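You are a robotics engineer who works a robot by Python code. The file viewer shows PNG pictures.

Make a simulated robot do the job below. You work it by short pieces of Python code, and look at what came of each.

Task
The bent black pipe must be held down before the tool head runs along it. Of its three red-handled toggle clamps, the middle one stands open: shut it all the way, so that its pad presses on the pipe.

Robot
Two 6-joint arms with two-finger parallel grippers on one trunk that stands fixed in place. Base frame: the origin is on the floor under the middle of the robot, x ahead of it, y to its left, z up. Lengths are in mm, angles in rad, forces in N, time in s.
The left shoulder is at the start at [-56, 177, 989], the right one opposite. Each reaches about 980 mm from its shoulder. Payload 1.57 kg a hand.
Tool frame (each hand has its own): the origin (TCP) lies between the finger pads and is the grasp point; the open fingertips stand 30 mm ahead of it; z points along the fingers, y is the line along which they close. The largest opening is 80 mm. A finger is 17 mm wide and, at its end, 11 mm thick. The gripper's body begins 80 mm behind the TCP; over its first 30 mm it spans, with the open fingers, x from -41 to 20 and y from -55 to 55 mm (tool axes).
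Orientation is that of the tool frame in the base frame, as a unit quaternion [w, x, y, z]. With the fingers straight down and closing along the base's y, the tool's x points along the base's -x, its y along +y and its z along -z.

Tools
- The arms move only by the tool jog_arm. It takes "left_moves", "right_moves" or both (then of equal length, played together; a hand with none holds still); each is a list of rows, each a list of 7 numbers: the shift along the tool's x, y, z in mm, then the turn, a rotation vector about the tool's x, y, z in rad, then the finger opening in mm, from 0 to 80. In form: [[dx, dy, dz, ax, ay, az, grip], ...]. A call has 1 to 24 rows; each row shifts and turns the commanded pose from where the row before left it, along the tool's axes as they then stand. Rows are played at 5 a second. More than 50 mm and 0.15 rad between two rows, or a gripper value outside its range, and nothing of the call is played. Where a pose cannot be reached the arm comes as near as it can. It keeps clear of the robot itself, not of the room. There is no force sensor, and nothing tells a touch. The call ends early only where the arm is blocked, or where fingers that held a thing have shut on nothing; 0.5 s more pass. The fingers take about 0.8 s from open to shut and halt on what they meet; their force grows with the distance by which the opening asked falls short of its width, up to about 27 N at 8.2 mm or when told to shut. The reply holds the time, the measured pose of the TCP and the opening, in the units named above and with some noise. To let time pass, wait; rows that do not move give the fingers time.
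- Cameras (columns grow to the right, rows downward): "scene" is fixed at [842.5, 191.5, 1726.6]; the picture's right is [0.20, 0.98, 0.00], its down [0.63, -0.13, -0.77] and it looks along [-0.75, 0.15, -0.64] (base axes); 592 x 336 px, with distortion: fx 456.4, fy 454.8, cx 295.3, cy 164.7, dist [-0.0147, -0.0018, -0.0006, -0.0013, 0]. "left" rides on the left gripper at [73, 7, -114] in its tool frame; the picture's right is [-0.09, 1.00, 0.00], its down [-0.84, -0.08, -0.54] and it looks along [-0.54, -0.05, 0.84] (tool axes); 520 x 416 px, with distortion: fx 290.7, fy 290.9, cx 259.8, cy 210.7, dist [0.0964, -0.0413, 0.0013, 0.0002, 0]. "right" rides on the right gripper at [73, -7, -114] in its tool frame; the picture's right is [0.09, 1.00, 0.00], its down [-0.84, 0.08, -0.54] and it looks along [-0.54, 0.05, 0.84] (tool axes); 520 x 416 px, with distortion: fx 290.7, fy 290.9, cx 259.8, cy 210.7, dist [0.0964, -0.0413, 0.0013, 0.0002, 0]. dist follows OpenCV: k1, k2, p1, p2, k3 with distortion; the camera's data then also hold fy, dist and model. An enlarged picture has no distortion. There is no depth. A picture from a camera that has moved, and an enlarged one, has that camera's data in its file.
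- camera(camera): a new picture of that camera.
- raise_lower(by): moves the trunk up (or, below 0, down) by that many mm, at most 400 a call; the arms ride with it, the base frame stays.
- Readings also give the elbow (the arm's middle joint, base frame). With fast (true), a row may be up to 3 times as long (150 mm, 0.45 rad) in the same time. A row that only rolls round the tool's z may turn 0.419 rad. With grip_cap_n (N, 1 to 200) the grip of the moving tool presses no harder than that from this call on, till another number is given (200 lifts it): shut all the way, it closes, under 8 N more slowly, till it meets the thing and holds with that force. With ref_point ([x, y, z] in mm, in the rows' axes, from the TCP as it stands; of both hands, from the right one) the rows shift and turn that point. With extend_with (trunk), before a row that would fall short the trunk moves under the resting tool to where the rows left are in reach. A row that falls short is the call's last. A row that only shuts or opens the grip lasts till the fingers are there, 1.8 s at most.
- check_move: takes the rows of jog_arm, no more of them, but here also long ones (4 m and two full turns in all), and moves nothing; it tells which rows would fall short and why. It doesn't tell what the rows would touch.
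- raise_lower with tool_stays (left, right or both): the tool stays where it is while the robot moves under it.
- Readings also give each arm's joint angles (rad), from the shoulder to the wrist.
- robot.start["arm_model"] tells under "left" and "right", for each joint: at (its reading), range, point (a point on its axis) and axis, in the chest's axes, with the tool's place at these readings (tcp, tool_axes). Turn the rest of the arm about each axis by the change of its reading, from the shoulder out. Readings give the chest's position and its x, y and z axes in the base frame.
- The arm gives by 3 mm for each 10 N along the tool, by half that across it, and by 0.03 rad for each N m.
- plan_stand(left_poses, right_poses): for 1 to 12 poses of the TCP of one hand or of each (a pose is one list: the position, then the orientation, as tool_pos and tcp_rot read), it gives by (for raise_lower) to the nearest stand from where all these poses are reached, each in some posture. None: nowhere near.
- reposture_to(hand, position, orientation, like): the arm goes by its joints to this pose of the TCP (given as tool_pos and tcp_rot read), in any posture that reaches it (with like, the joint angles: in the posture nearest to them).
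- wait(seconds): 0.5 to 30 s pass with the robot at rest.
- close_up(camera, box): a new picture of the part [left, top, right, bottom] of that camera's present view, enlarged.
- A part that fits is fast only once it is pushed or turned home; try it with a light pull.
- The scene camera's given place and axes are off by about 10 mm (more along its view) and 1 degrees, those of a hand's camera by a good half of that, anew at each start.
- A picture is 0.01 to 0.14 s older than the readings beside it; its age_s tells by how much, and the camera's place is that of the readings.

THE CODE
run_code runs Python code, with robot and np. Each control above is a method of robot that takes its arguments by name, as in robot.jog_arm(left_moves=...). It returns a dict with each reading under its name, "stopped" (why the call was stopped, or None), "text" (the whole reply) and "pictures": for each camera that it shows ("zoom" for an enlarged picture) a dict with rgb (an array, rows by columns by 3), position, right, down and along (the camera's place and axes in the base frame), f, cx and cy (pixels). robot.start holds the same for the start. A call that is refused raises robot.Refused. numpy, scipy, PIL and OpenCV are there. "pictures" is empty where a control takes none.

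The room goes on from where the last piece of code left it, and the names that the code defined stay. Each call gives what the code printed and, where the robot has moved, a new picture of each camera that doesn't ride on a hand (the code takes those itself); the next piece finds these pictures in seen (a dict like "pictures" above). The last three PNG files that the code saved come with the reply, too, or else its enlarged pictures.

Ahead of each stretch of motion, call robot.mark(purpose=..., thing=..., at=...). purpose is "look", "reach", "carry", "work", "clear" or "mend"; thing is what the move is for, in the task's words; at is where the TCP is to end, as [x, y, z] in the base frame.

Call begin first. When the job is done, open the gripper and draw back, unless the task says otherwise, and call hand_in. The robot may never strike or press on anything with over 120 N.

Request:
begin()

```text
The code runs in /workdir/runs/start0.
time_s: 0.0
left_tool_pos: [58.3, 516.8, 1263.7]
left_tcp_rot: [0.001, 0.0, 1.0, 0.001]
left_gripper_width: 79.9
left_joint angles: [1.454, -0.086, 0.0, 1.028, 0.145, 1.553, -1.456]
left_elbow: [-9.1, 150.3, 1328.4]
right_tool_pos: [411.3, 43.1, 1222.8]
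right_tcp_rot: [-0.001, 0.0, 1.0, 0.0]
right_gripper_width: 79.8
right_joint angles: [-0.506, 0.29, 0.0, 0.934, -0.072, 1.443, 0.511]
right_elbow: [77.7, -129.7, 1301.2]
trunk travel left (down, up): [-272.0, 56.0]
chest position: [-86.0, -0.9, 993.5]
chest axes: [[0.9895, 0.0, -0.1448], [0.0, 1.0, 0.0], [0.1448, 0.0, 0.9895]]
at 0 s; pictures: scene
```

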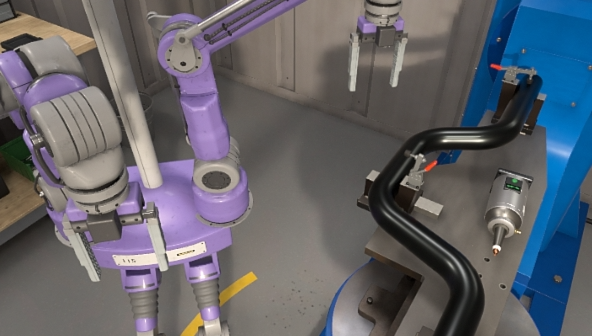

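```python
from PIL import Image
import json
print({k:v for k,v in robot.start.items() if k not in('pictures',)})
def save(p,n,s=1):
    im=Image.fromarray(p['rgb'])
    if s!=1: im=im.resize((im.width*s,im.height*s),Image.LANCZOS)
    im.save(n)
z=robot.close_up(camera='scene',box=[350,130,470,230]); print(z['text']); z0=z['pictures']['zoom']; save(z0,'a.png')
print({k:v for k,v in z0.items() if k!='rgb'})
l0=robot.camera(camera='left')['pictures']['left']; save(l0,'b.png',2)
s0=robot.camera(camera='scene')['pictures']['scene']; save(s0,'c.png',2)
```

```text
{'stopped': None, 'text': 'time_s: 0.0\nleft_tool_pos: [58.3, 516.8, 1263.7]\nleft_tcp_rot: [0.001, 0.0, 1.0, 0.001]\nleft_gripper_width: 79.9\nleft_joint angles: [1.454, -0.086, 0.0, 1.028, 0.145, 1.553, -1.456]\nleft_elbow: [-9.1, 150.3, 1328.4]\nright_tool_pos: [411.3, 43.1, 1222.8]\nright_tcp_rot: [-0.001, 0.0, 1.0, 0.0]\nright_gripper_width: 79.8\nright_joint angles: [-0.506, 0.29, 0.0, 0.934, -0.072, 1.443, 0.511]\nright_elbow: [77.7, -129.7, 1301.2]\ntrunk travel left (down, up): [-272.0, 56.0]\nchest position: [-86.0, -0.9, 993.5]\nchest axes: [[0.9895, 0.0, -0.1448], [0.0, 1.0, 0.0], [0.1448, 0.0, 0.9895]]', 'time_s': 0.0, 'left_tool_pos': [58.3, 516.8, 1263.7], 'left_tcp_rot': [0.001, 0.0, 1.0, 0.001], 'left_gripper_width': 79.9, 'left_joint angles': [1.454, -0.086, 0.0, 1.028, 0.145, 1.553, -1.456], 'left_elbow': [-9.1, 150.3, 1328.4], 'right_tool_pos': [411.3, 43.1, 1222.8], 'right_tcp_rot': [-0.001, 0.0, 1.0, 0.0], 'right_gripper_width': 79.8, 'right_joint angles': [-0.506, 0.29, 0.0, 0.934, -0.072, 1.443, 0.511], 'right_elbow': [77.7, -129.7, 1301.2], 'trunk travel left (down, up)': [-272.0, 56.0], 'chest position': [-86.0, -0.9, 993.5], 'chest axes': [[0.9895, 0.0, -0.1448], [0.0, 1.0, 0.0], [0.1448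, 0.0, 0.9895]], 'arm_model': {'left': {'at': [1.45368, -0.08535, 0.0, 1.0287, 0.14521, 1.55282, -1.45543], 'range': [[-2.25147, 2.25147], [-0.90757, 1.46608], [0.0, 0.0], [0.48869, 2.9147], [-2.86234, 2.86234], [-2.00713, 2.00713], [-3.00197, 3.00197]], 'point': [[30.0, 176.6, -161.9], [30.0, 176.6, 0.0], [29.0, 167.8, 102.6], [26.6, 147.5, 342.0], [58.3, 417.0, 505.4], [70.0, 516.3, 505.4], [79.5, 516.4, 441.1]], 'axis': [[0.0, 0.0, 1.0], [0.0, 0.0, 0.0], [0.0, 0.0, 0.0], [0.0, 0.0, 0.0], [-0.1169, -0.9932, 0.0], [-0.9827, 0.1156, -0.1447], [-0.1458, -0.001, 0.9893]], 'slides': [False, False, False, False, False, False, False], 'tcp': [102.1, 516.6, 287.7], 'tool_axes': [[-0.9893, 0.0006, -0.1458], [0.0004, 1.0, 0.0011], [0.1458, 0.001, -0.9893]]}, 'right': {'at': [-0.50632, 0.2906, 0.0, 0.93358, -0.07121, 1.44321, 0.51103], 'range': [[-2.25147, 2.25147], [-0.90757, 1.46608], [0.0, 0.0], [0.48869, 2.9147], [-2.86234, 2.86234], [-2.00713, 2.00713], [-3.00197, 3.00197]], 'point': [[30.0, -176.6, -161.9], [30.0, -176.6, 0.0], [55.8, -162.3, 98.6], [116.0, -128.9, 328.8], [338.7, -5.4, 517.3], [426.1, 43.1, 517.3], [435.6, 43.1, 453.0]], 'axis': [[0.0, 0.0, -1.0], [0.0, 0.0, 0.0], [0.0, 0.0, 0.0], [0.0, 0.0, 0.0], [0.8745, 0.485, 0.0], [-0.4838, 0.8723, -0.0711], [0.1455, 0.0001, -0.9894]], 'slides': [False, False, False, False, False, False, False], 'tcp': [458.1, 43.1, 299.6], 'tool_axes': [[-0.9894, 0.0001, -0.1455], [0.0001, 1.0, 0.0001], [0.1455, 0.0001, -0.9894]]}}}
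3.32 times; it has an f, cx and cy of its own
{'position': array([ 842.5,  191.5, 1726.6]), 'right': array([0.2014, 0.9795, 0.    ]), 'down': array([ 0.6272, -0.129 , -0.7681]), 'along': array([-0.7523,  0.1547, -0.6404]), 'f': 1517.2, 'cx': -86.7, 'cy': 115.8, 'age_s': 0.025}
at 0 s; pictures: a.png, b.png, c.png
```

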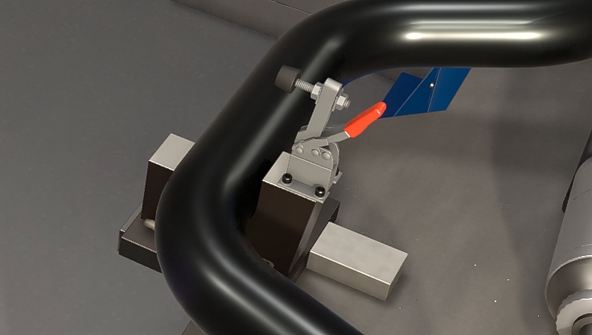

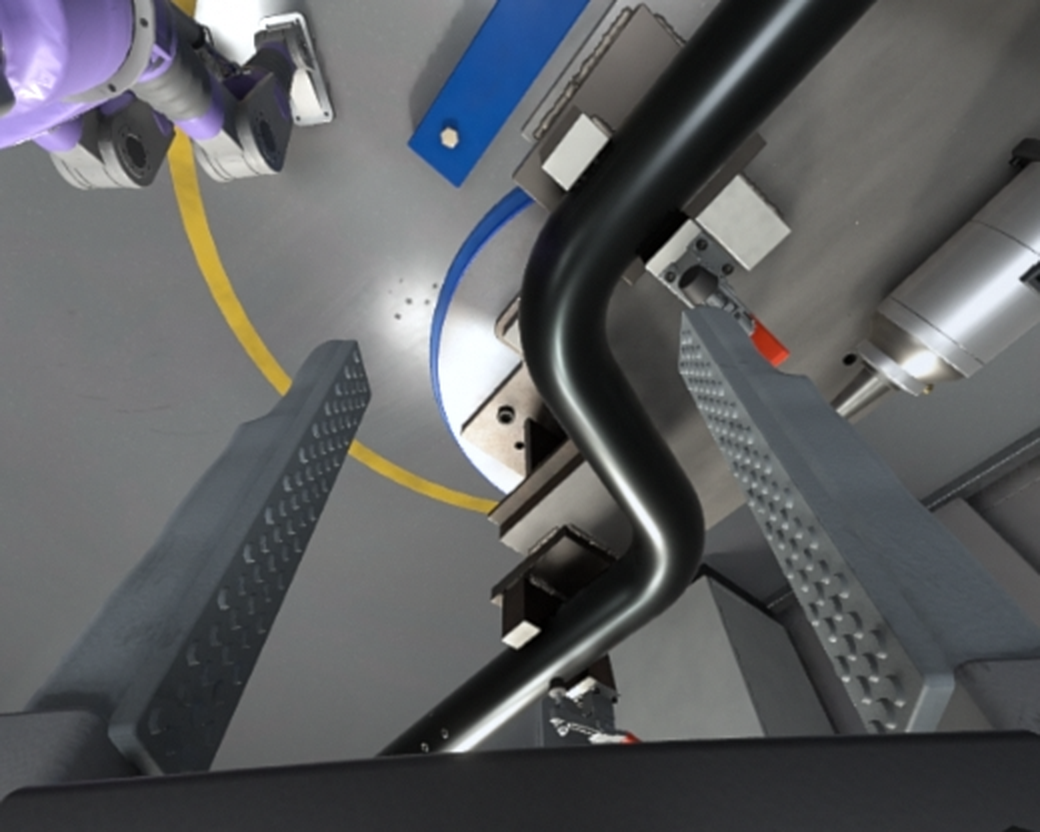

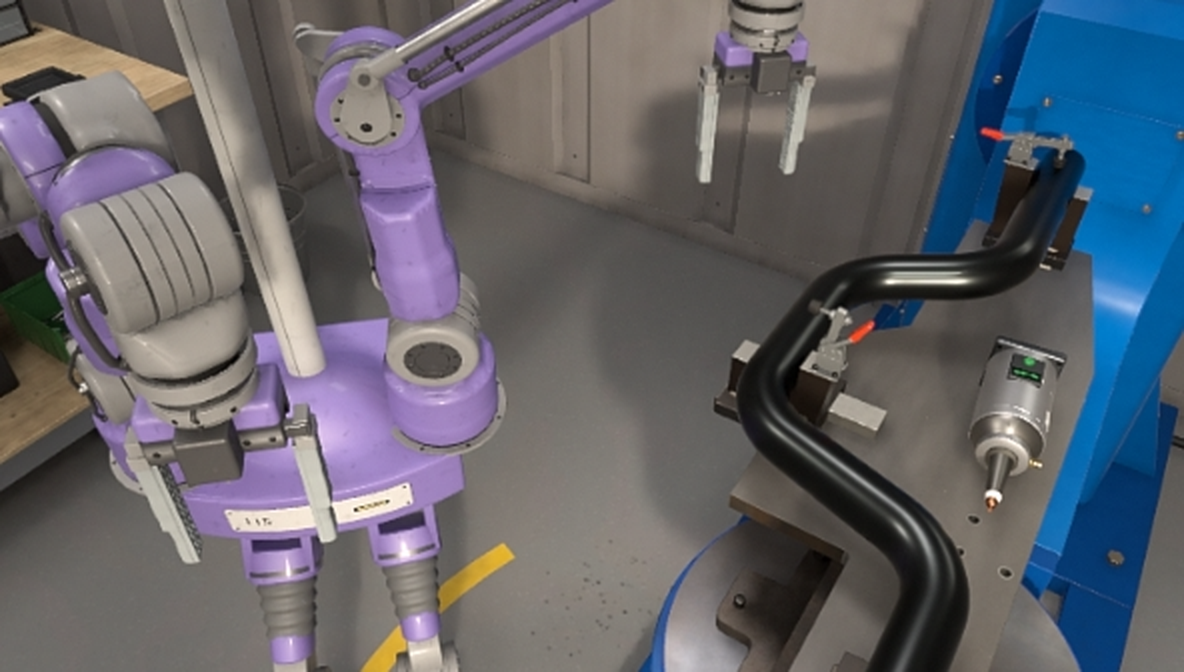

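```python
def zoom(cam,box,n=None,s=2):
    r=robot.close_up(camera=cam,box=box); p=r['pictures']['zoom']
    if n: save(p,n,s)
    print(r['text'],{k:v for k,v in p.items() if k!='rgb'},p['rgb'].shape)
    return p
zs=zoom('scene',[380,145,468,195],'a.png')
zl=zoom('left',[310,100,410,190],'b.png')
zc=zoom('scene',[475,50,563,100],'c.png')
```

```text
6.64 times; it has an f, cx and cy of its own {'position': array([ 842.5,  191.5, 1726.6]), 'right': array([0.2014, 0.9795, 0.    ]), 'down': array([ 0.6272, -0.129 , -0.7681]), 'along': array([-0.7523,  0.1547, -0.6404]), 'f': 3031.9, 'cx': -561.7, 'cy': 131.5, 'age_s': 0.025} (335, 592, 3)
4.70 times; it has an f, cx and cy of its own {'position': array([ -15.3,  524. , 1376. ]), 'right': array([0.0932, 0.9957, 0.0017]), 'down': array([ 0.8352, -0.0791,  0.5442]), 'along': array([ 0.5419, -0.0493, -0.839 ]), 'f': 1366.4, 'cx': -201.6, 'cy': 512.7, 'age_s': 0.033} (417, 520, 3)
6.59 times; it has an f, cx and cy of its own {'position': array([ 842.5,  191.5, 1726.6]), 'right': array([0.2014, 0.9795, 0.    ]), 'down': array([ 0.6272, -0.129 , -0.7681]), 'along': array([-0.7523,  0.1547, -0.6404]), 'f': 3006.7, 'cx': -1187.6, 'cy': 763.4, 'age_s': 0.025} (335, 592, 3)
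at 0 s; pictures: a.png, b.png, c.png
```

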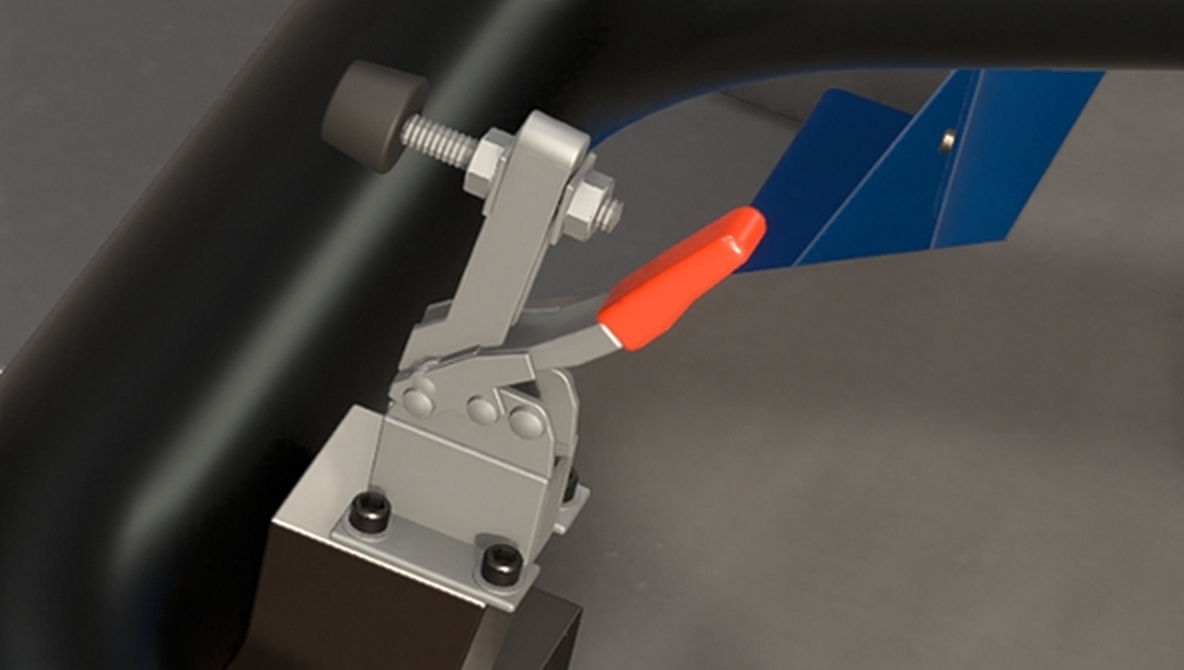

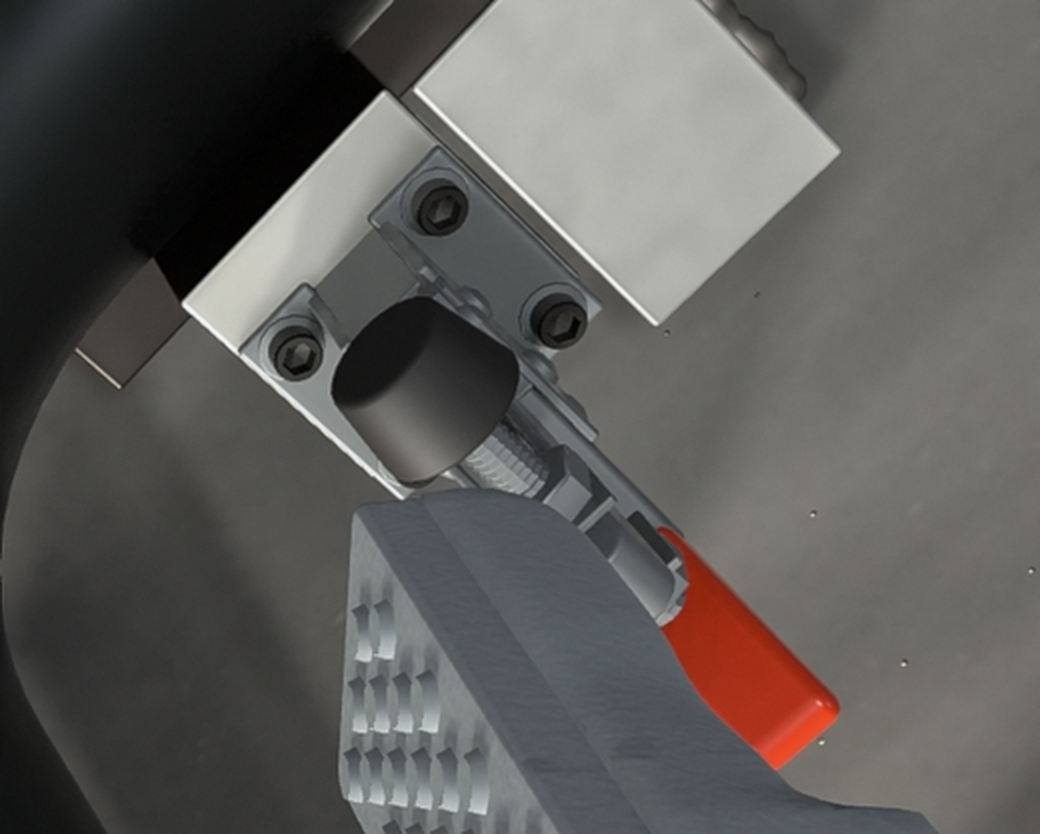

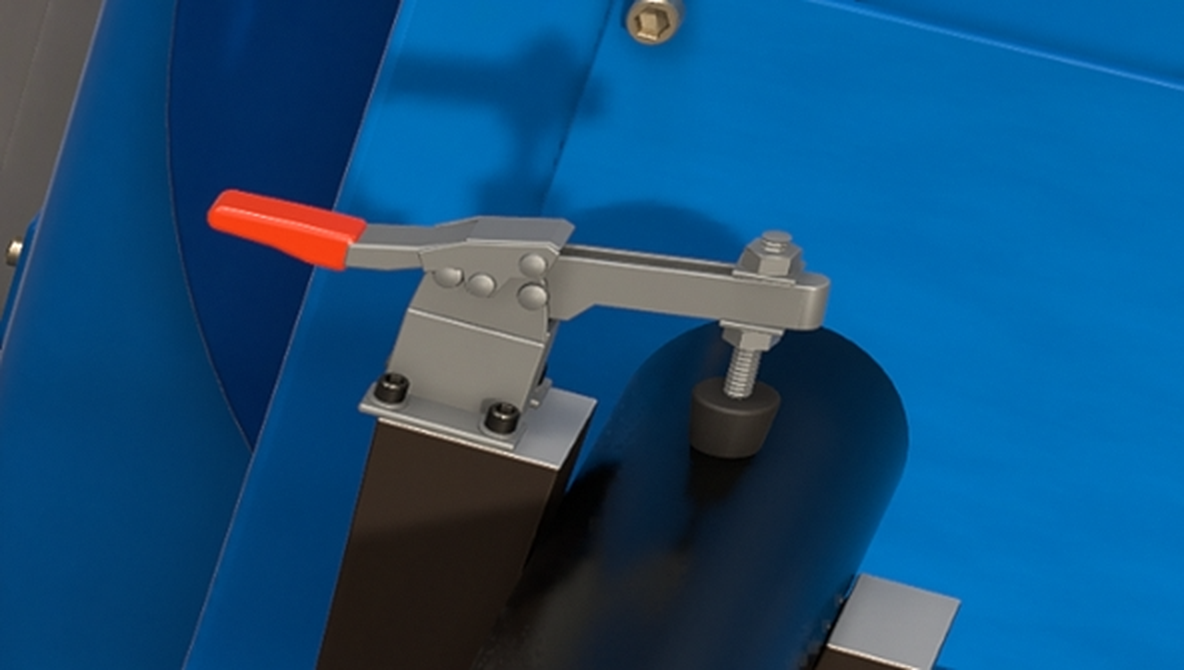

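```python
np.set_printoptions(precision=3,suppress=True,linewidth=160)
def ray(p,u,v,s=2):
    u=(u+.5)/s-.5; v=(v+.5)/s-.5
    d=np.array(p['along'])+np.array(p['right'])*(u-p['cx'])/p['f']+np.array(p['down'])*(v-p['cy'])/p['f']
    return np.array(p['position'],float),d/np.linalg.norm(d)
def tri(*rs):
    A=np.zeros((3,3));b=np.zeros(3)
    for o,d in rs:
        M=np.eye(3)-np.outer(d,d);A+=M;b+=M@o
    x=np.linalg.solve(A,b)
    return x,[round(float(np.linalg.norm(np.cross(x-o,d))),1) for o,d in rs]
def proj(p,X,s=2):
    d=np.array(X,float)-p['position']; z=d@p['along']
    return np.array([(p['cx']+p['f']*(d@p['right'])/z+.5)*s-.5,(p['cy']+p['f']*(d@p['down'])/z+.5)*s-.5])
def onplane(r,p0,n):
    o,d=r; n=np.array(n,float); return o+d*((np.array(p0)-o)@n)/(d@n)
for n,a,b in [('screw nf',(369,503),(296,355)),('blk nf',(273,520),(184,304)),('blk ff',(354,405),(386,91)),('tip',(752,213),(808,735)),('padface',(345,105),(380,350)),('plate nf',(331,533),(240,351)),('plate fr',(590,488),(603,307))]:
    print(n,*tri(ray(zs,*a),ray(zl,*b)))
zl2=zoom('left',[250,320,330,384],'a.png')
r0=robot.camera(camera='right')['pictures']['right']; save(r0,'b.png',2)
zl3=zoom('left',[250,40,450,220],'c.png')
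```

```text
screw nf [ 119.819  608.036 1011.648] [0.2, 0.2]
blk nf [ 113.601  593.803 1004.695] [0.3, 0.3]
blk ff [  87.223  619.829 1004.565] [0.3, 0.3]
tip [ 143.202  652.544 1088.818] [0.3, 0.3]
padface [  94.295  601.697 1081.86 ] [0.5, 0.5]
plate nf [ 120.5    601.514 1006.313] [0.2, 0.2]
plate fr [ 118.815  650.996 1006.558] [0.2, 0.2]
6.61 times; it has an f, cx and cy of its own {'position': array([ -15.3,  524. , 1376. ]), 'right': array([0.093, 0.996, 0.002]), 'down': array([ 0.835, -0.079,  0.544]), 'along': array([ 0.542, -0.049, -0.839]), 'f': 1922.8, 'cx': 64.0, 'cy': -701.9, 'age_s': 0.033} (417, 520, 3)
2.37 times; it has an f, cx and cy of its own {'position': array([ -15.3,  524. , 1376. ]), 'right': array([0.093, 0.996, 0.002]), 'down': array([ 0.835, -0.079,  0.544]), 'along': array([ 0.542, -0.049, -0.839]), 'f': 690.2, 'cx': 52.9, 'cy': 395.1, 'age_s': 0.033} (417, 520, 3)
at 0 s; pictures: a.png, b.png, c.png
```

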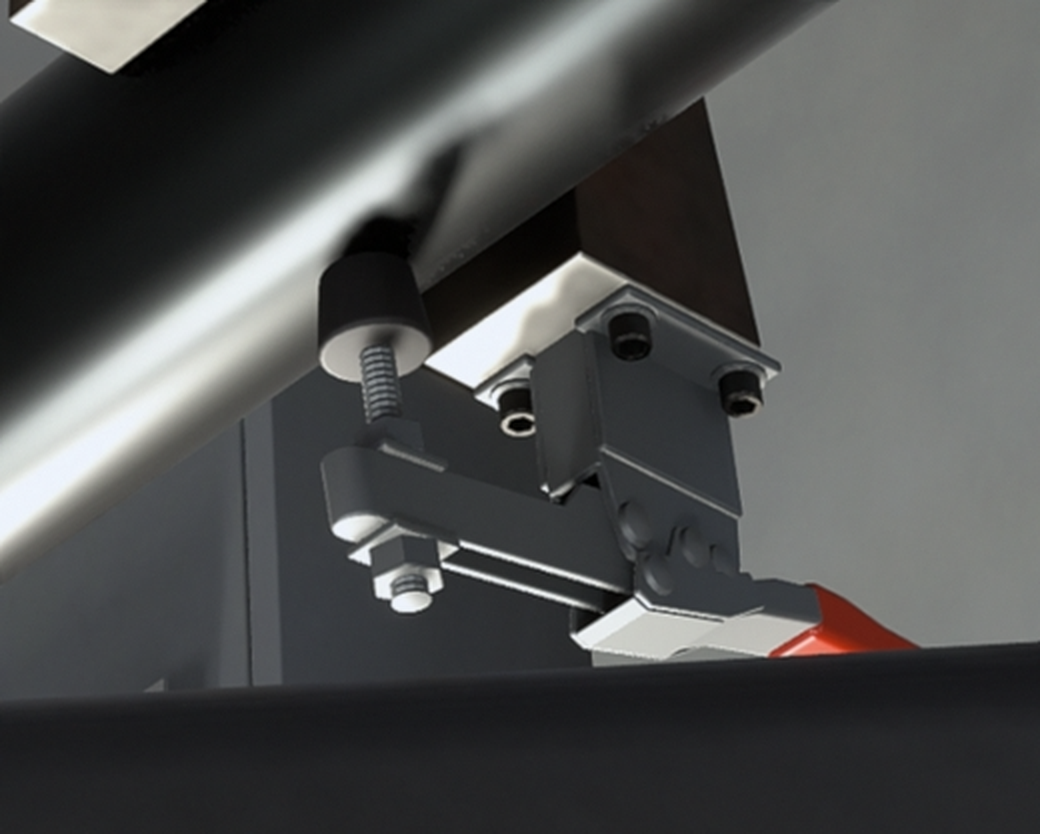

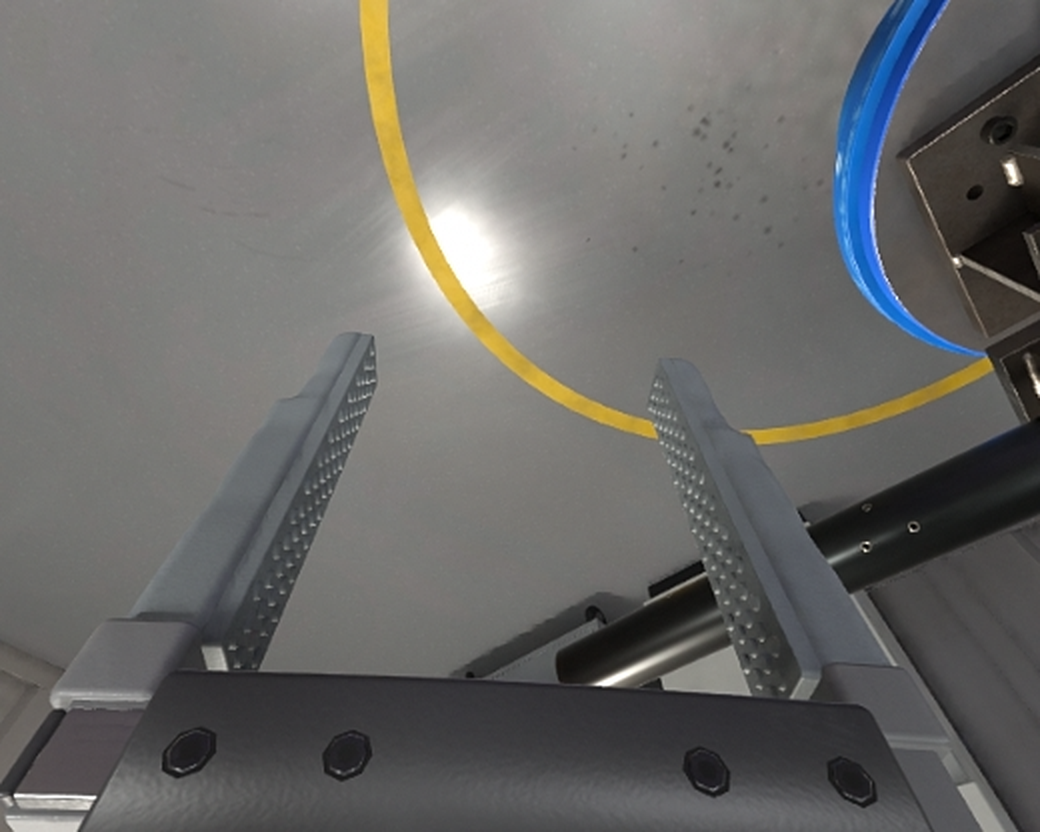

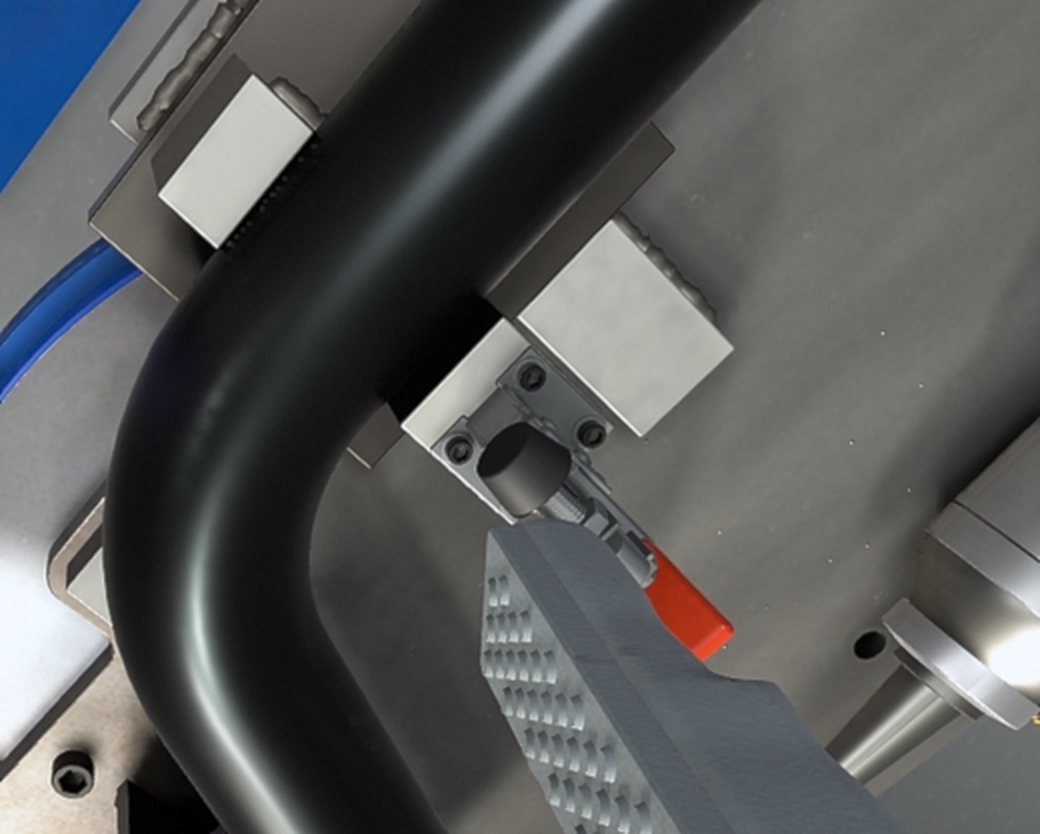

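```python
Z=np.array([0,0,1.])
sc={}
for n,uv in [('nf',(296,355)),('ff',(441,208)),('fr',(561,322))]:
    sc[n]=onplane(ray(zl,*uv),[0,0,1011.6],Z); print(n,sc[n])
for n,uv in [('nf_s',(369,503)),('nr_s',(502,557))]:
    sc[n]=onplane(ray(zs,*uv),[0,0,1011.6],Z); print(n,sc[n])
for a,b in [('ff','fr'),('nf_s','nr_s'),('nf','ff')]:
    d=sc[b]-sc[a]; print(a,b,np.linalg.norm(d),np.degrees(np.arctan2(d[1],d[0])))
C=(sc['nf']+sc['fr'])/2; C[2]=1004.6
ang=np.radians(45.5); H=np.array([np.cos(ang),np.sin(ang),0]); N=np.array([H[1],-H[0],0]) # N toward scene camera
def loc(X): d=X-C; return np.array([d@H,d@N,d[2]])
print(C)
print('tip',loc(np.array([143.2,652.5,1088.8])),'pad',loc(np.array([94.3,601.7,1081.9])))
for n,uv,off in [('r1 front',(417,402),7),('r2 behind',(424,388),6),('r3',(482,409),7),('r4',(527,422),7),('tip',(755,215),0),('tipnear',(745,250),4),('red base low',(632,349),4),('red base up',(600,320),4),('armtip',(555,125),0),('pad',(340,105),0),('screw end',(620,213),0)]:
    print(n,loc(onplane(ray(zs,*uv),C+N*off,N)))
# rectified view
import cv2
def rect(p,C,H,off,N,n,rng=(-90,100,-20,110),k=6,s=1):
    hs=np.arange(rng[0],rng[1],1/k); zs_=np.arange(rng[3],rng[2],-1/k)
    X=C+N*off+hs[None,:,None]*H+zs_[:,None,None]*Z
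    d=X-p['position']; z=d@p['along']
    u=p['cx']+p['f']*(d@p['right'])/z; v=p['cy']+p['f']*(d@p['down'])/z
    im=cv2.remap(p['rgb'],u.astype('f4'),v.astype('f4'),cv2.INTER_CUBIC)
    for h in range(rng[0],rng[1],10):
        x=int((h-rng[0])*k); ov=im.copy(); cv2.line(ov,(x,0),(x,im.shape[0]),(0,255,0),1); im=cv2.addWeighted(ov,.3,im,.7,0); cv2.putText(im,str(h),(x+2,12),0,.4,(255,255,0))
    for h in range(rng[2],rng[3],10):
        y=int((rng[3]-h)*k); ov=im.copy(); cv2.line(ov,(0,y),(im.shape[1],y),(0,255,0),1); im=cv2.addWeighted(ov,.3,im,.7,0); cv2.putText(im,str(h),(2,y-2),0,.4,(255,255,0))
    Image.fromarray(im).save(n); return im
rect(zs,C,H,5,N,'a.png');
```

```text
nf [ 119.898  608.222 1011.6  ]
ff [ 101.408  626.541 1011.6  ]
fr [ 118.622  643.98  1011.6  ]
nf_s [ 119.783  607.871 1011.6  ]
nr_s [ 137.634  625.126 1011.6  ]
ff fr 24.504195612120373 45.37173161086981
nf_s nr_s 24.827232944805264 44.02694702355174
nf ff 26.028295311476374 135.26476117287913
[ 119.26   626.101 1004.6  ]
tip [35.609 -1.428 84.2  ] pad [-34.899  -0.7    77.3  ]
r1 front [-9.695  7.    27.45 ]
r2 behind [-9.272  6.    30.148]
r3 [ 1.55   7.    31.174]
r4 [ 9.561  7.    32.006]
tip [36.696 -0.    85.394]
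tipnear [37.317  4.    80.933]
red base low [23.27  4.   52.8 ]
red base up [16.942  4.    56.329]
armtip [ 1.341  0.    89.153]
pad [-35.099   0.     77.786]
screw end [15.166  0.    76.24 ]
at 0 s; pictures: a.png
```

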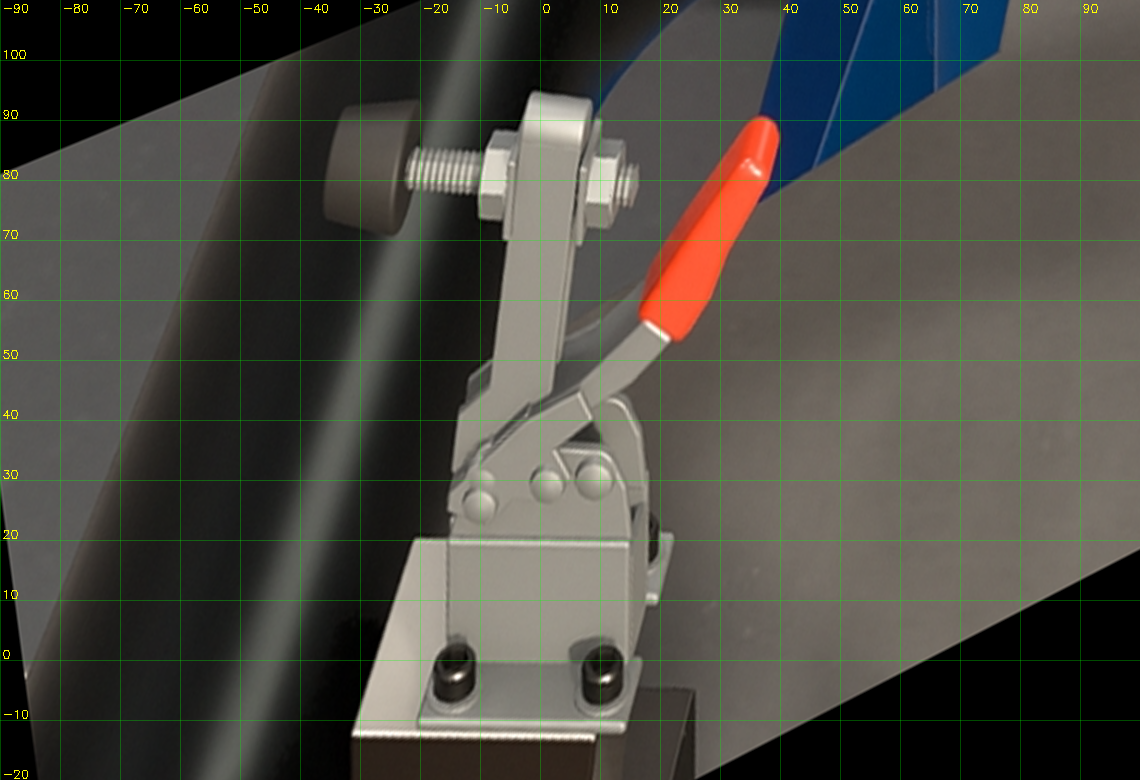

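```python
for zz in (1011.6,990,1030):
    a=onplane(ray(zc,391,381),[0,0,zz],Z); b=onplane(ray(zc,504,410),[0,0,zz],Z)
    d=a-b; print(a,b,np.linalg.norm(d),np.degrees(np.arctan2(d[1],d[0])))
a=onplane(ray(zc,391,381),[0,0,1011.6],Z); b=onplane(ray(zc,504,410),[0,0,1011.6],Z)
e=[onplane(ray(zc,*uv),[0,0,1004.6],Z) for uv in [(379,419),(558,468),(597,401)]]
print(e,np.linalg.norm(e[0]-e[1]),np.linalg.norm(e[2]-e[1]))
H2=(e[0]-e[1]);H2/=np.linalg.norm(H2); N2=np.array([-H2[1],H2[0],0]); print(H2,N2)
C2=(a+b)/2-N2*13; C2[2]=1004.6
rect(zc,C2,H2,5,N2,'a.png');
```

```text
[-285.377 1103.065 1011.6  ] [-267.2  1121.83 1011.6 ] 26.12522263810316 -134.0887996088206
[-319.45  1130.603  990.   ] [-300.723 1149.935  990.   ] 26.91446013318468 -134.08879960882066
[-256.352 1079.607 1030.   ] [-238.642 1097.888 1030.   ] 25.452909216367523 -134.08879960882027
[array([-280.182, 1099.024, 1004.6  ]), array([-250.395, 1127.953, 1004.6  ]), array([-277.494, 1155.421, 1004.6  ])] 41.522978725727924 38.58461512269019
[-0.717 -0.697 -0.   ] [ 0.697 -0.717  0.   ]
at 0 s; pictures: a.png
```

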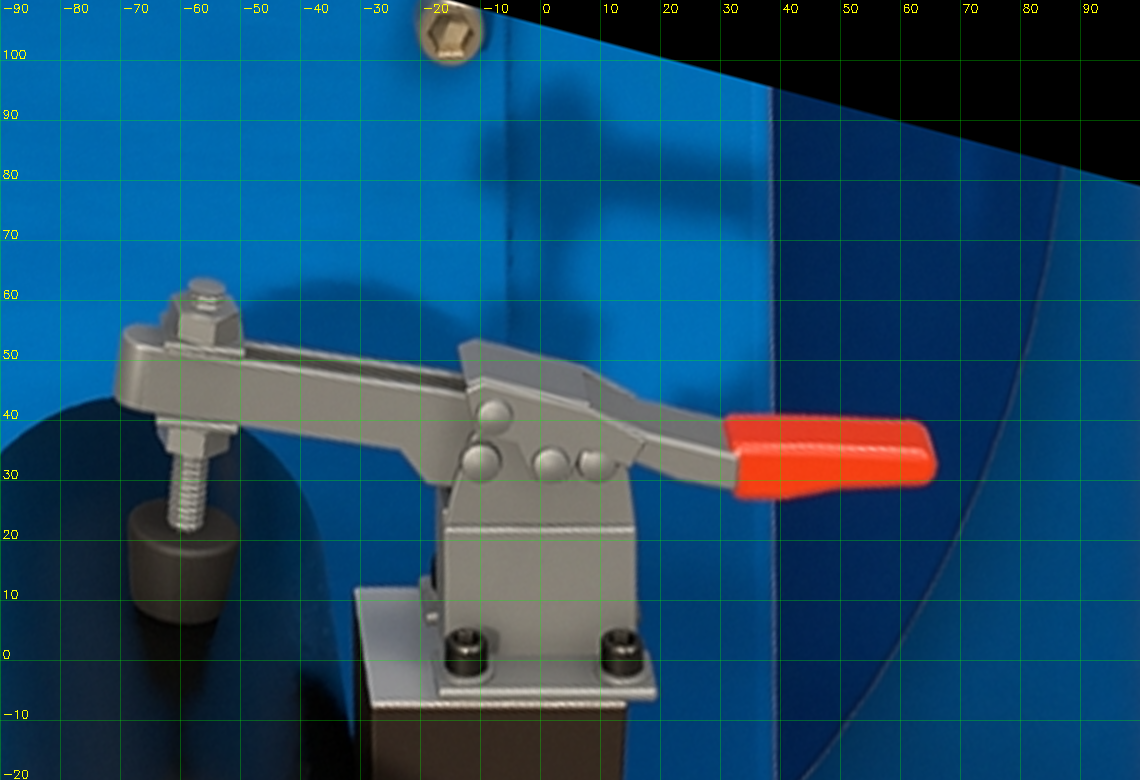

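```python
from scipy.spatial.transform import Rotation as Rot
def q2R(q): return Rot.from_quat([q[1],q[2],q[3],q[0]]).as_matrix()
cmdP=np.array(robot.start['left_tool_pos'],float); cmdR=q2R(robot.start['left_tcp_rot'])
def rows_for(wps,P=None,R=None):
    P=cmdP.copy() if P is None else P; R=cmdR.copy() if R is None else R; out=[]
    for p,r,g in wps:
        out.append([*map(float,R.T@(p-P)),*map(float,Rot.from_matrix(R.T@r).as_rotvec()),float(g)]); P,R=p,r
    return out
def go(wps,**k):
    global cmdP,cmdR,last
    last=robot.jog_arm(left_moves=rows_for(wps),**k); cmdP,cmdR=wps[-1][0].copy(),wps[-1][1].copy()
    print(last['text']); print('stopped',last['stopped'],'cmd',loc(cmdP),'meas',loc(np.array(last['left_tool_pos'])))
    return last
def W(h,n,z): return C+H*h+N*n+Z*z
Rg=np.column_stack([-H,-N,-Z]); print(np.linalg.det(Rg))
hover=W(36,-1,86+25+30)
rv=Rot.from_matrix(cmdR.T@Rg).as_rotvec()
wps=[]
for i in range(1,10):
    t=i/9; s=t*t*(3-2*t)
    wps.append((cmdP+(hover-cmdP)*s,cmdR@Rot.from_rotvec(rv*s).as_matrix(),max(0,80*(1-i/6))))
print(np.array(rows_for(wps)))
chk=wps+[(W(36,-1,116),Rg,0),(W(50,-1,95),Rg,0),(W(56,-1,50),Rg,0)]
print(robot.check_move(left_moves=rows_for(chk))['text'])
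```

```text
1.0
[[ -2.923   4.645   4.065   0.      0.     -0.027  66.667]
 [ -8.171  12.231  10.894   0.      0.     -0.073  53.333]
 [-13.094  16.799  15.766   0.      0.     -0.106  40.   ]
 [-17.545  18.17   18.684   0.      0.     -0.125  26.667]
 [-20.712  16.664  19.647   0.      0.     -0.132  13.333]
 [-21.605  13.116  18.661   0.      0.     -0.125   0.   ]
 [-19.469   8.702  15.73    0.      0.     -0.106   0.   ]
 [-14.011   4.56   10.86    0.      0.     -0.073   0.   ]
 [ -5.339   1.316   4.051   0.      0.     -0.027   0.   ]]
every row is in reach
at 0 s; pictures: scene
```

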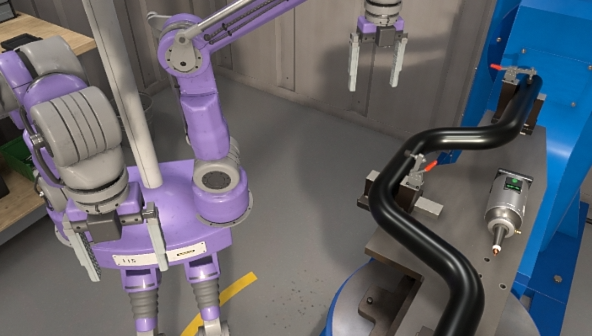

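```python
robot.mark(purpose='reach',thing='red handle of the middle toggle clamp',at=[float(v) for v in hover])
go(wps)
l1=robot.camera(camera='left')['pictures']['left']; save(l1,'a.png',2)
zl1=zoom('left',[190,110,350,238],'b.png')
zs1=zoom('scene',[370,120,502,195],'c.png')
```

```text
time_s: 2.2
left_tool_pos: [144.5, 652.4, 1143.8]
left_tcp_rot: [-0.001, -0.386, 0.922, -0.003]
left_gripper_width: 0.3
left_joint angles: [1.279, 0.262, 0.0, 1.353, 0.141, 1.534, -0.489]
left_elbow: [16.8, 261.1, 1313.2]
right_tool_pos: [411.4, 43.1, 1222.8]
right_tcp_rot: [-0.001, 0.0, 1.0, 0.0]
right_gripper_width: 79.8
right_joint angles: [-0.506, 0.29, 0.0, 0.934, -0.072, 1.443, 0.511]
right_elbow: [77.7, -129.7, 1301.2]
left joints allow a turn about the tool's z of: [2.443, -3.491]
trunk travel left (down, up): [-272.0, 56.0]
chest position: [-85.9, -0.9, 993.5]
chest axes: [[0.9894, 0.0, -0.1449], [0.0, 1.0, 0.0], [0.1449, 0.0, 0.9894]]
stopped None cmd [ 36.  -1. 141.] meas [ 36.449  -0.431 139.2  ]
3.28 times; it has an f, cx and cy of its own {'position': array([  88.4,  605.4, 1258.1]), 'right': array([-0.644,  0.765, -0.005]), 'down': array([0.642, 0.544, 0.541]), 'along': array([ 0.416,  0.345, -0.841]), 'f': 952.3, 'cx': 227.2, 'cy': 327.1, 'age_s': 0.024} (417, 520, 3)
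4.43 times; it has an f, cx and cy of its own {'position': array([ 842.5,  191.5, 1726.6]), 'right': array([0.201, 0.98 , 0.   ]), 'down': array([ 0.627, -0.129, -0.768]), 'along': array([-0.752,  0.155, -0.64 ]), 'f': 2022.4, 'cx': -330.0, 'cy': 199.1, 'age_s': 0.049} (335, 592, 3)
at 2 s; pictures: scene, a.png, b.png, c.png
```

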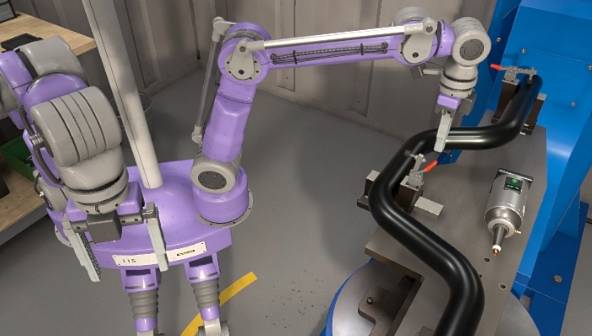

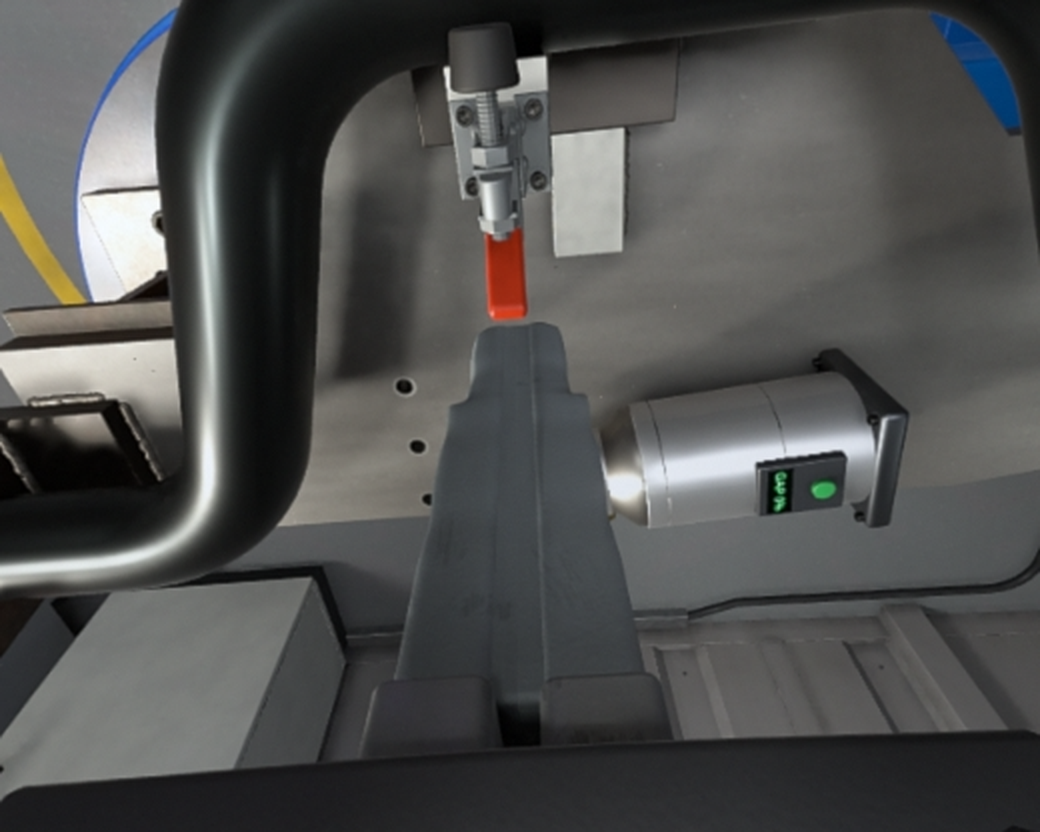

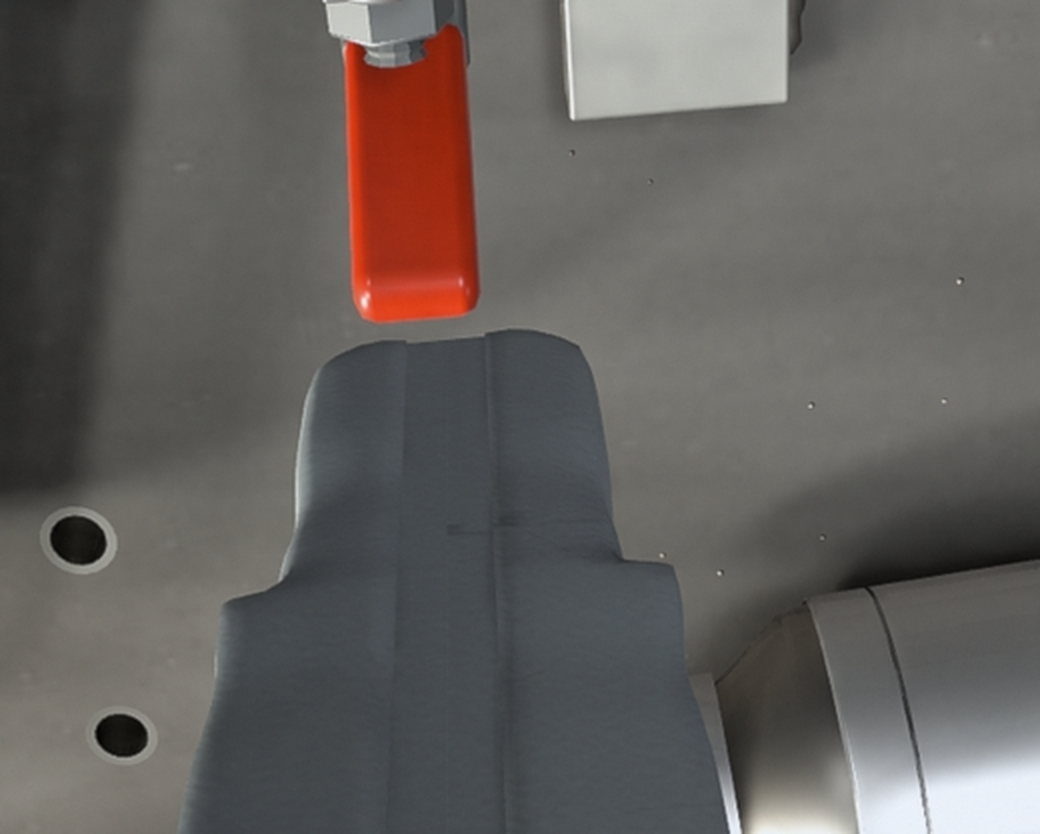

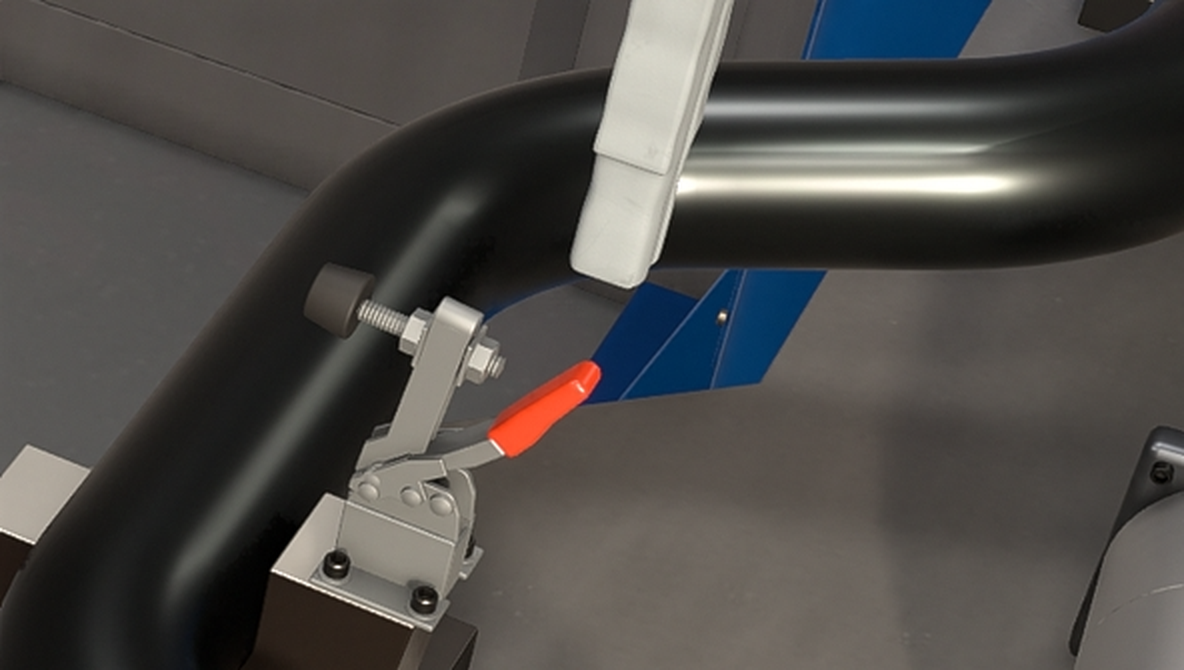

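```python
t=tri(ray(zl1,417,297),ray(zs1,589,374)); print('tip',loc(t[0]),t[1])
t=tri(ray(zl1,417,297),ray(zl,800,730)); print('tip LL',loc(t[0]),t[1])
t=tri(ray(zl1,320,368),ray(zs1,571,266)); print('finger near corner',loc(t[0]),t[1])
P=np.array(last['left_tool_pos']);R=q2R(last['left_tcp_rot'])
for y in(-11,0,11): print(y,proj(zl1,P+R@[8.5,y,30]),proj(zs1,P+R@[8.5,y,30]),proj(zs1,P+R@[-8.5,y,30]))
print('finger edge mid',loc(onplane(ray(zl1,446,339),P+R@[0,0,30],Z)))
print('tip at z84',loc(onplane(ray(zl1,417,297),W(0,0,84.5),Z)))
rect(zs1,C,H,0,N,'a.png',rng=(-60,100,-20,150),k=5);
```

```text
tip [34.442  2.486 83.118] [2.4, 2.4]
tip LL [28.676  0.548 91.869] [2.3, 2.3]
finger near corner [ 25.48    8.565 117.333] [2.0, 2.0]
-11 [316.83  377.622] [562.21  301.672] [630.012 325.676]
0 [449.817 366.133] [577.824 278.439] [645.248 302.103]
11 [583.752 354.562] [593.216 255.537] [660.266 278.869]
finger edge mid [ 25.442  -0.218 109.201]
tip at z84 [31.546  3.336 84.5  ]
at 2 s; pictures: a.png
```

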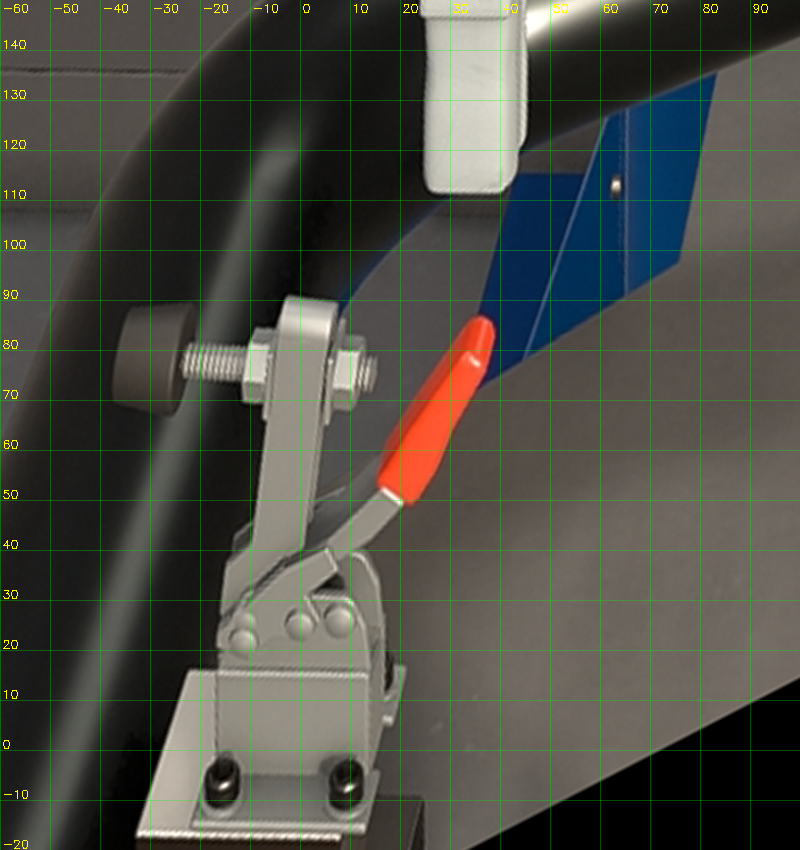

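```python
zl1b=zoom('left',[190,10,315,110],'a.png')
zs1b=zoom('scene',[395,125,483,175],'b.png')
```

```text
4.22 times; it has an f, cx and cy of its own {'position': array([  88.4,  605.4, 1258.1]), 'right': array([-0.644,  0.765, -0.005]), 'down': array([0.642, 0.544, 0.541]), 'along': array([ 0.416,  0.345, -0.841]), 'f': 1225.4, 'cx': 290.2, 'cy': 827.2, 'age_s': 0.024} (417, 520, 3)
6.64 times; it has an f, cx and cy of its own {'position': array([ 842.5,  191.5, 1726.6]), 'right': array([0.201, 0.98 , 0.   ]), 'down': array([ 0.627, -0.129, -0.768]), 'along': array([-0.752,  0.155, -0.64 ]), 'f': 3031.9, 'cx': -661.5, 'cy': 265.3, 'age_s': 0.049} (335, 592, 3)
at 2 s; pictures: a.png, b.png
```

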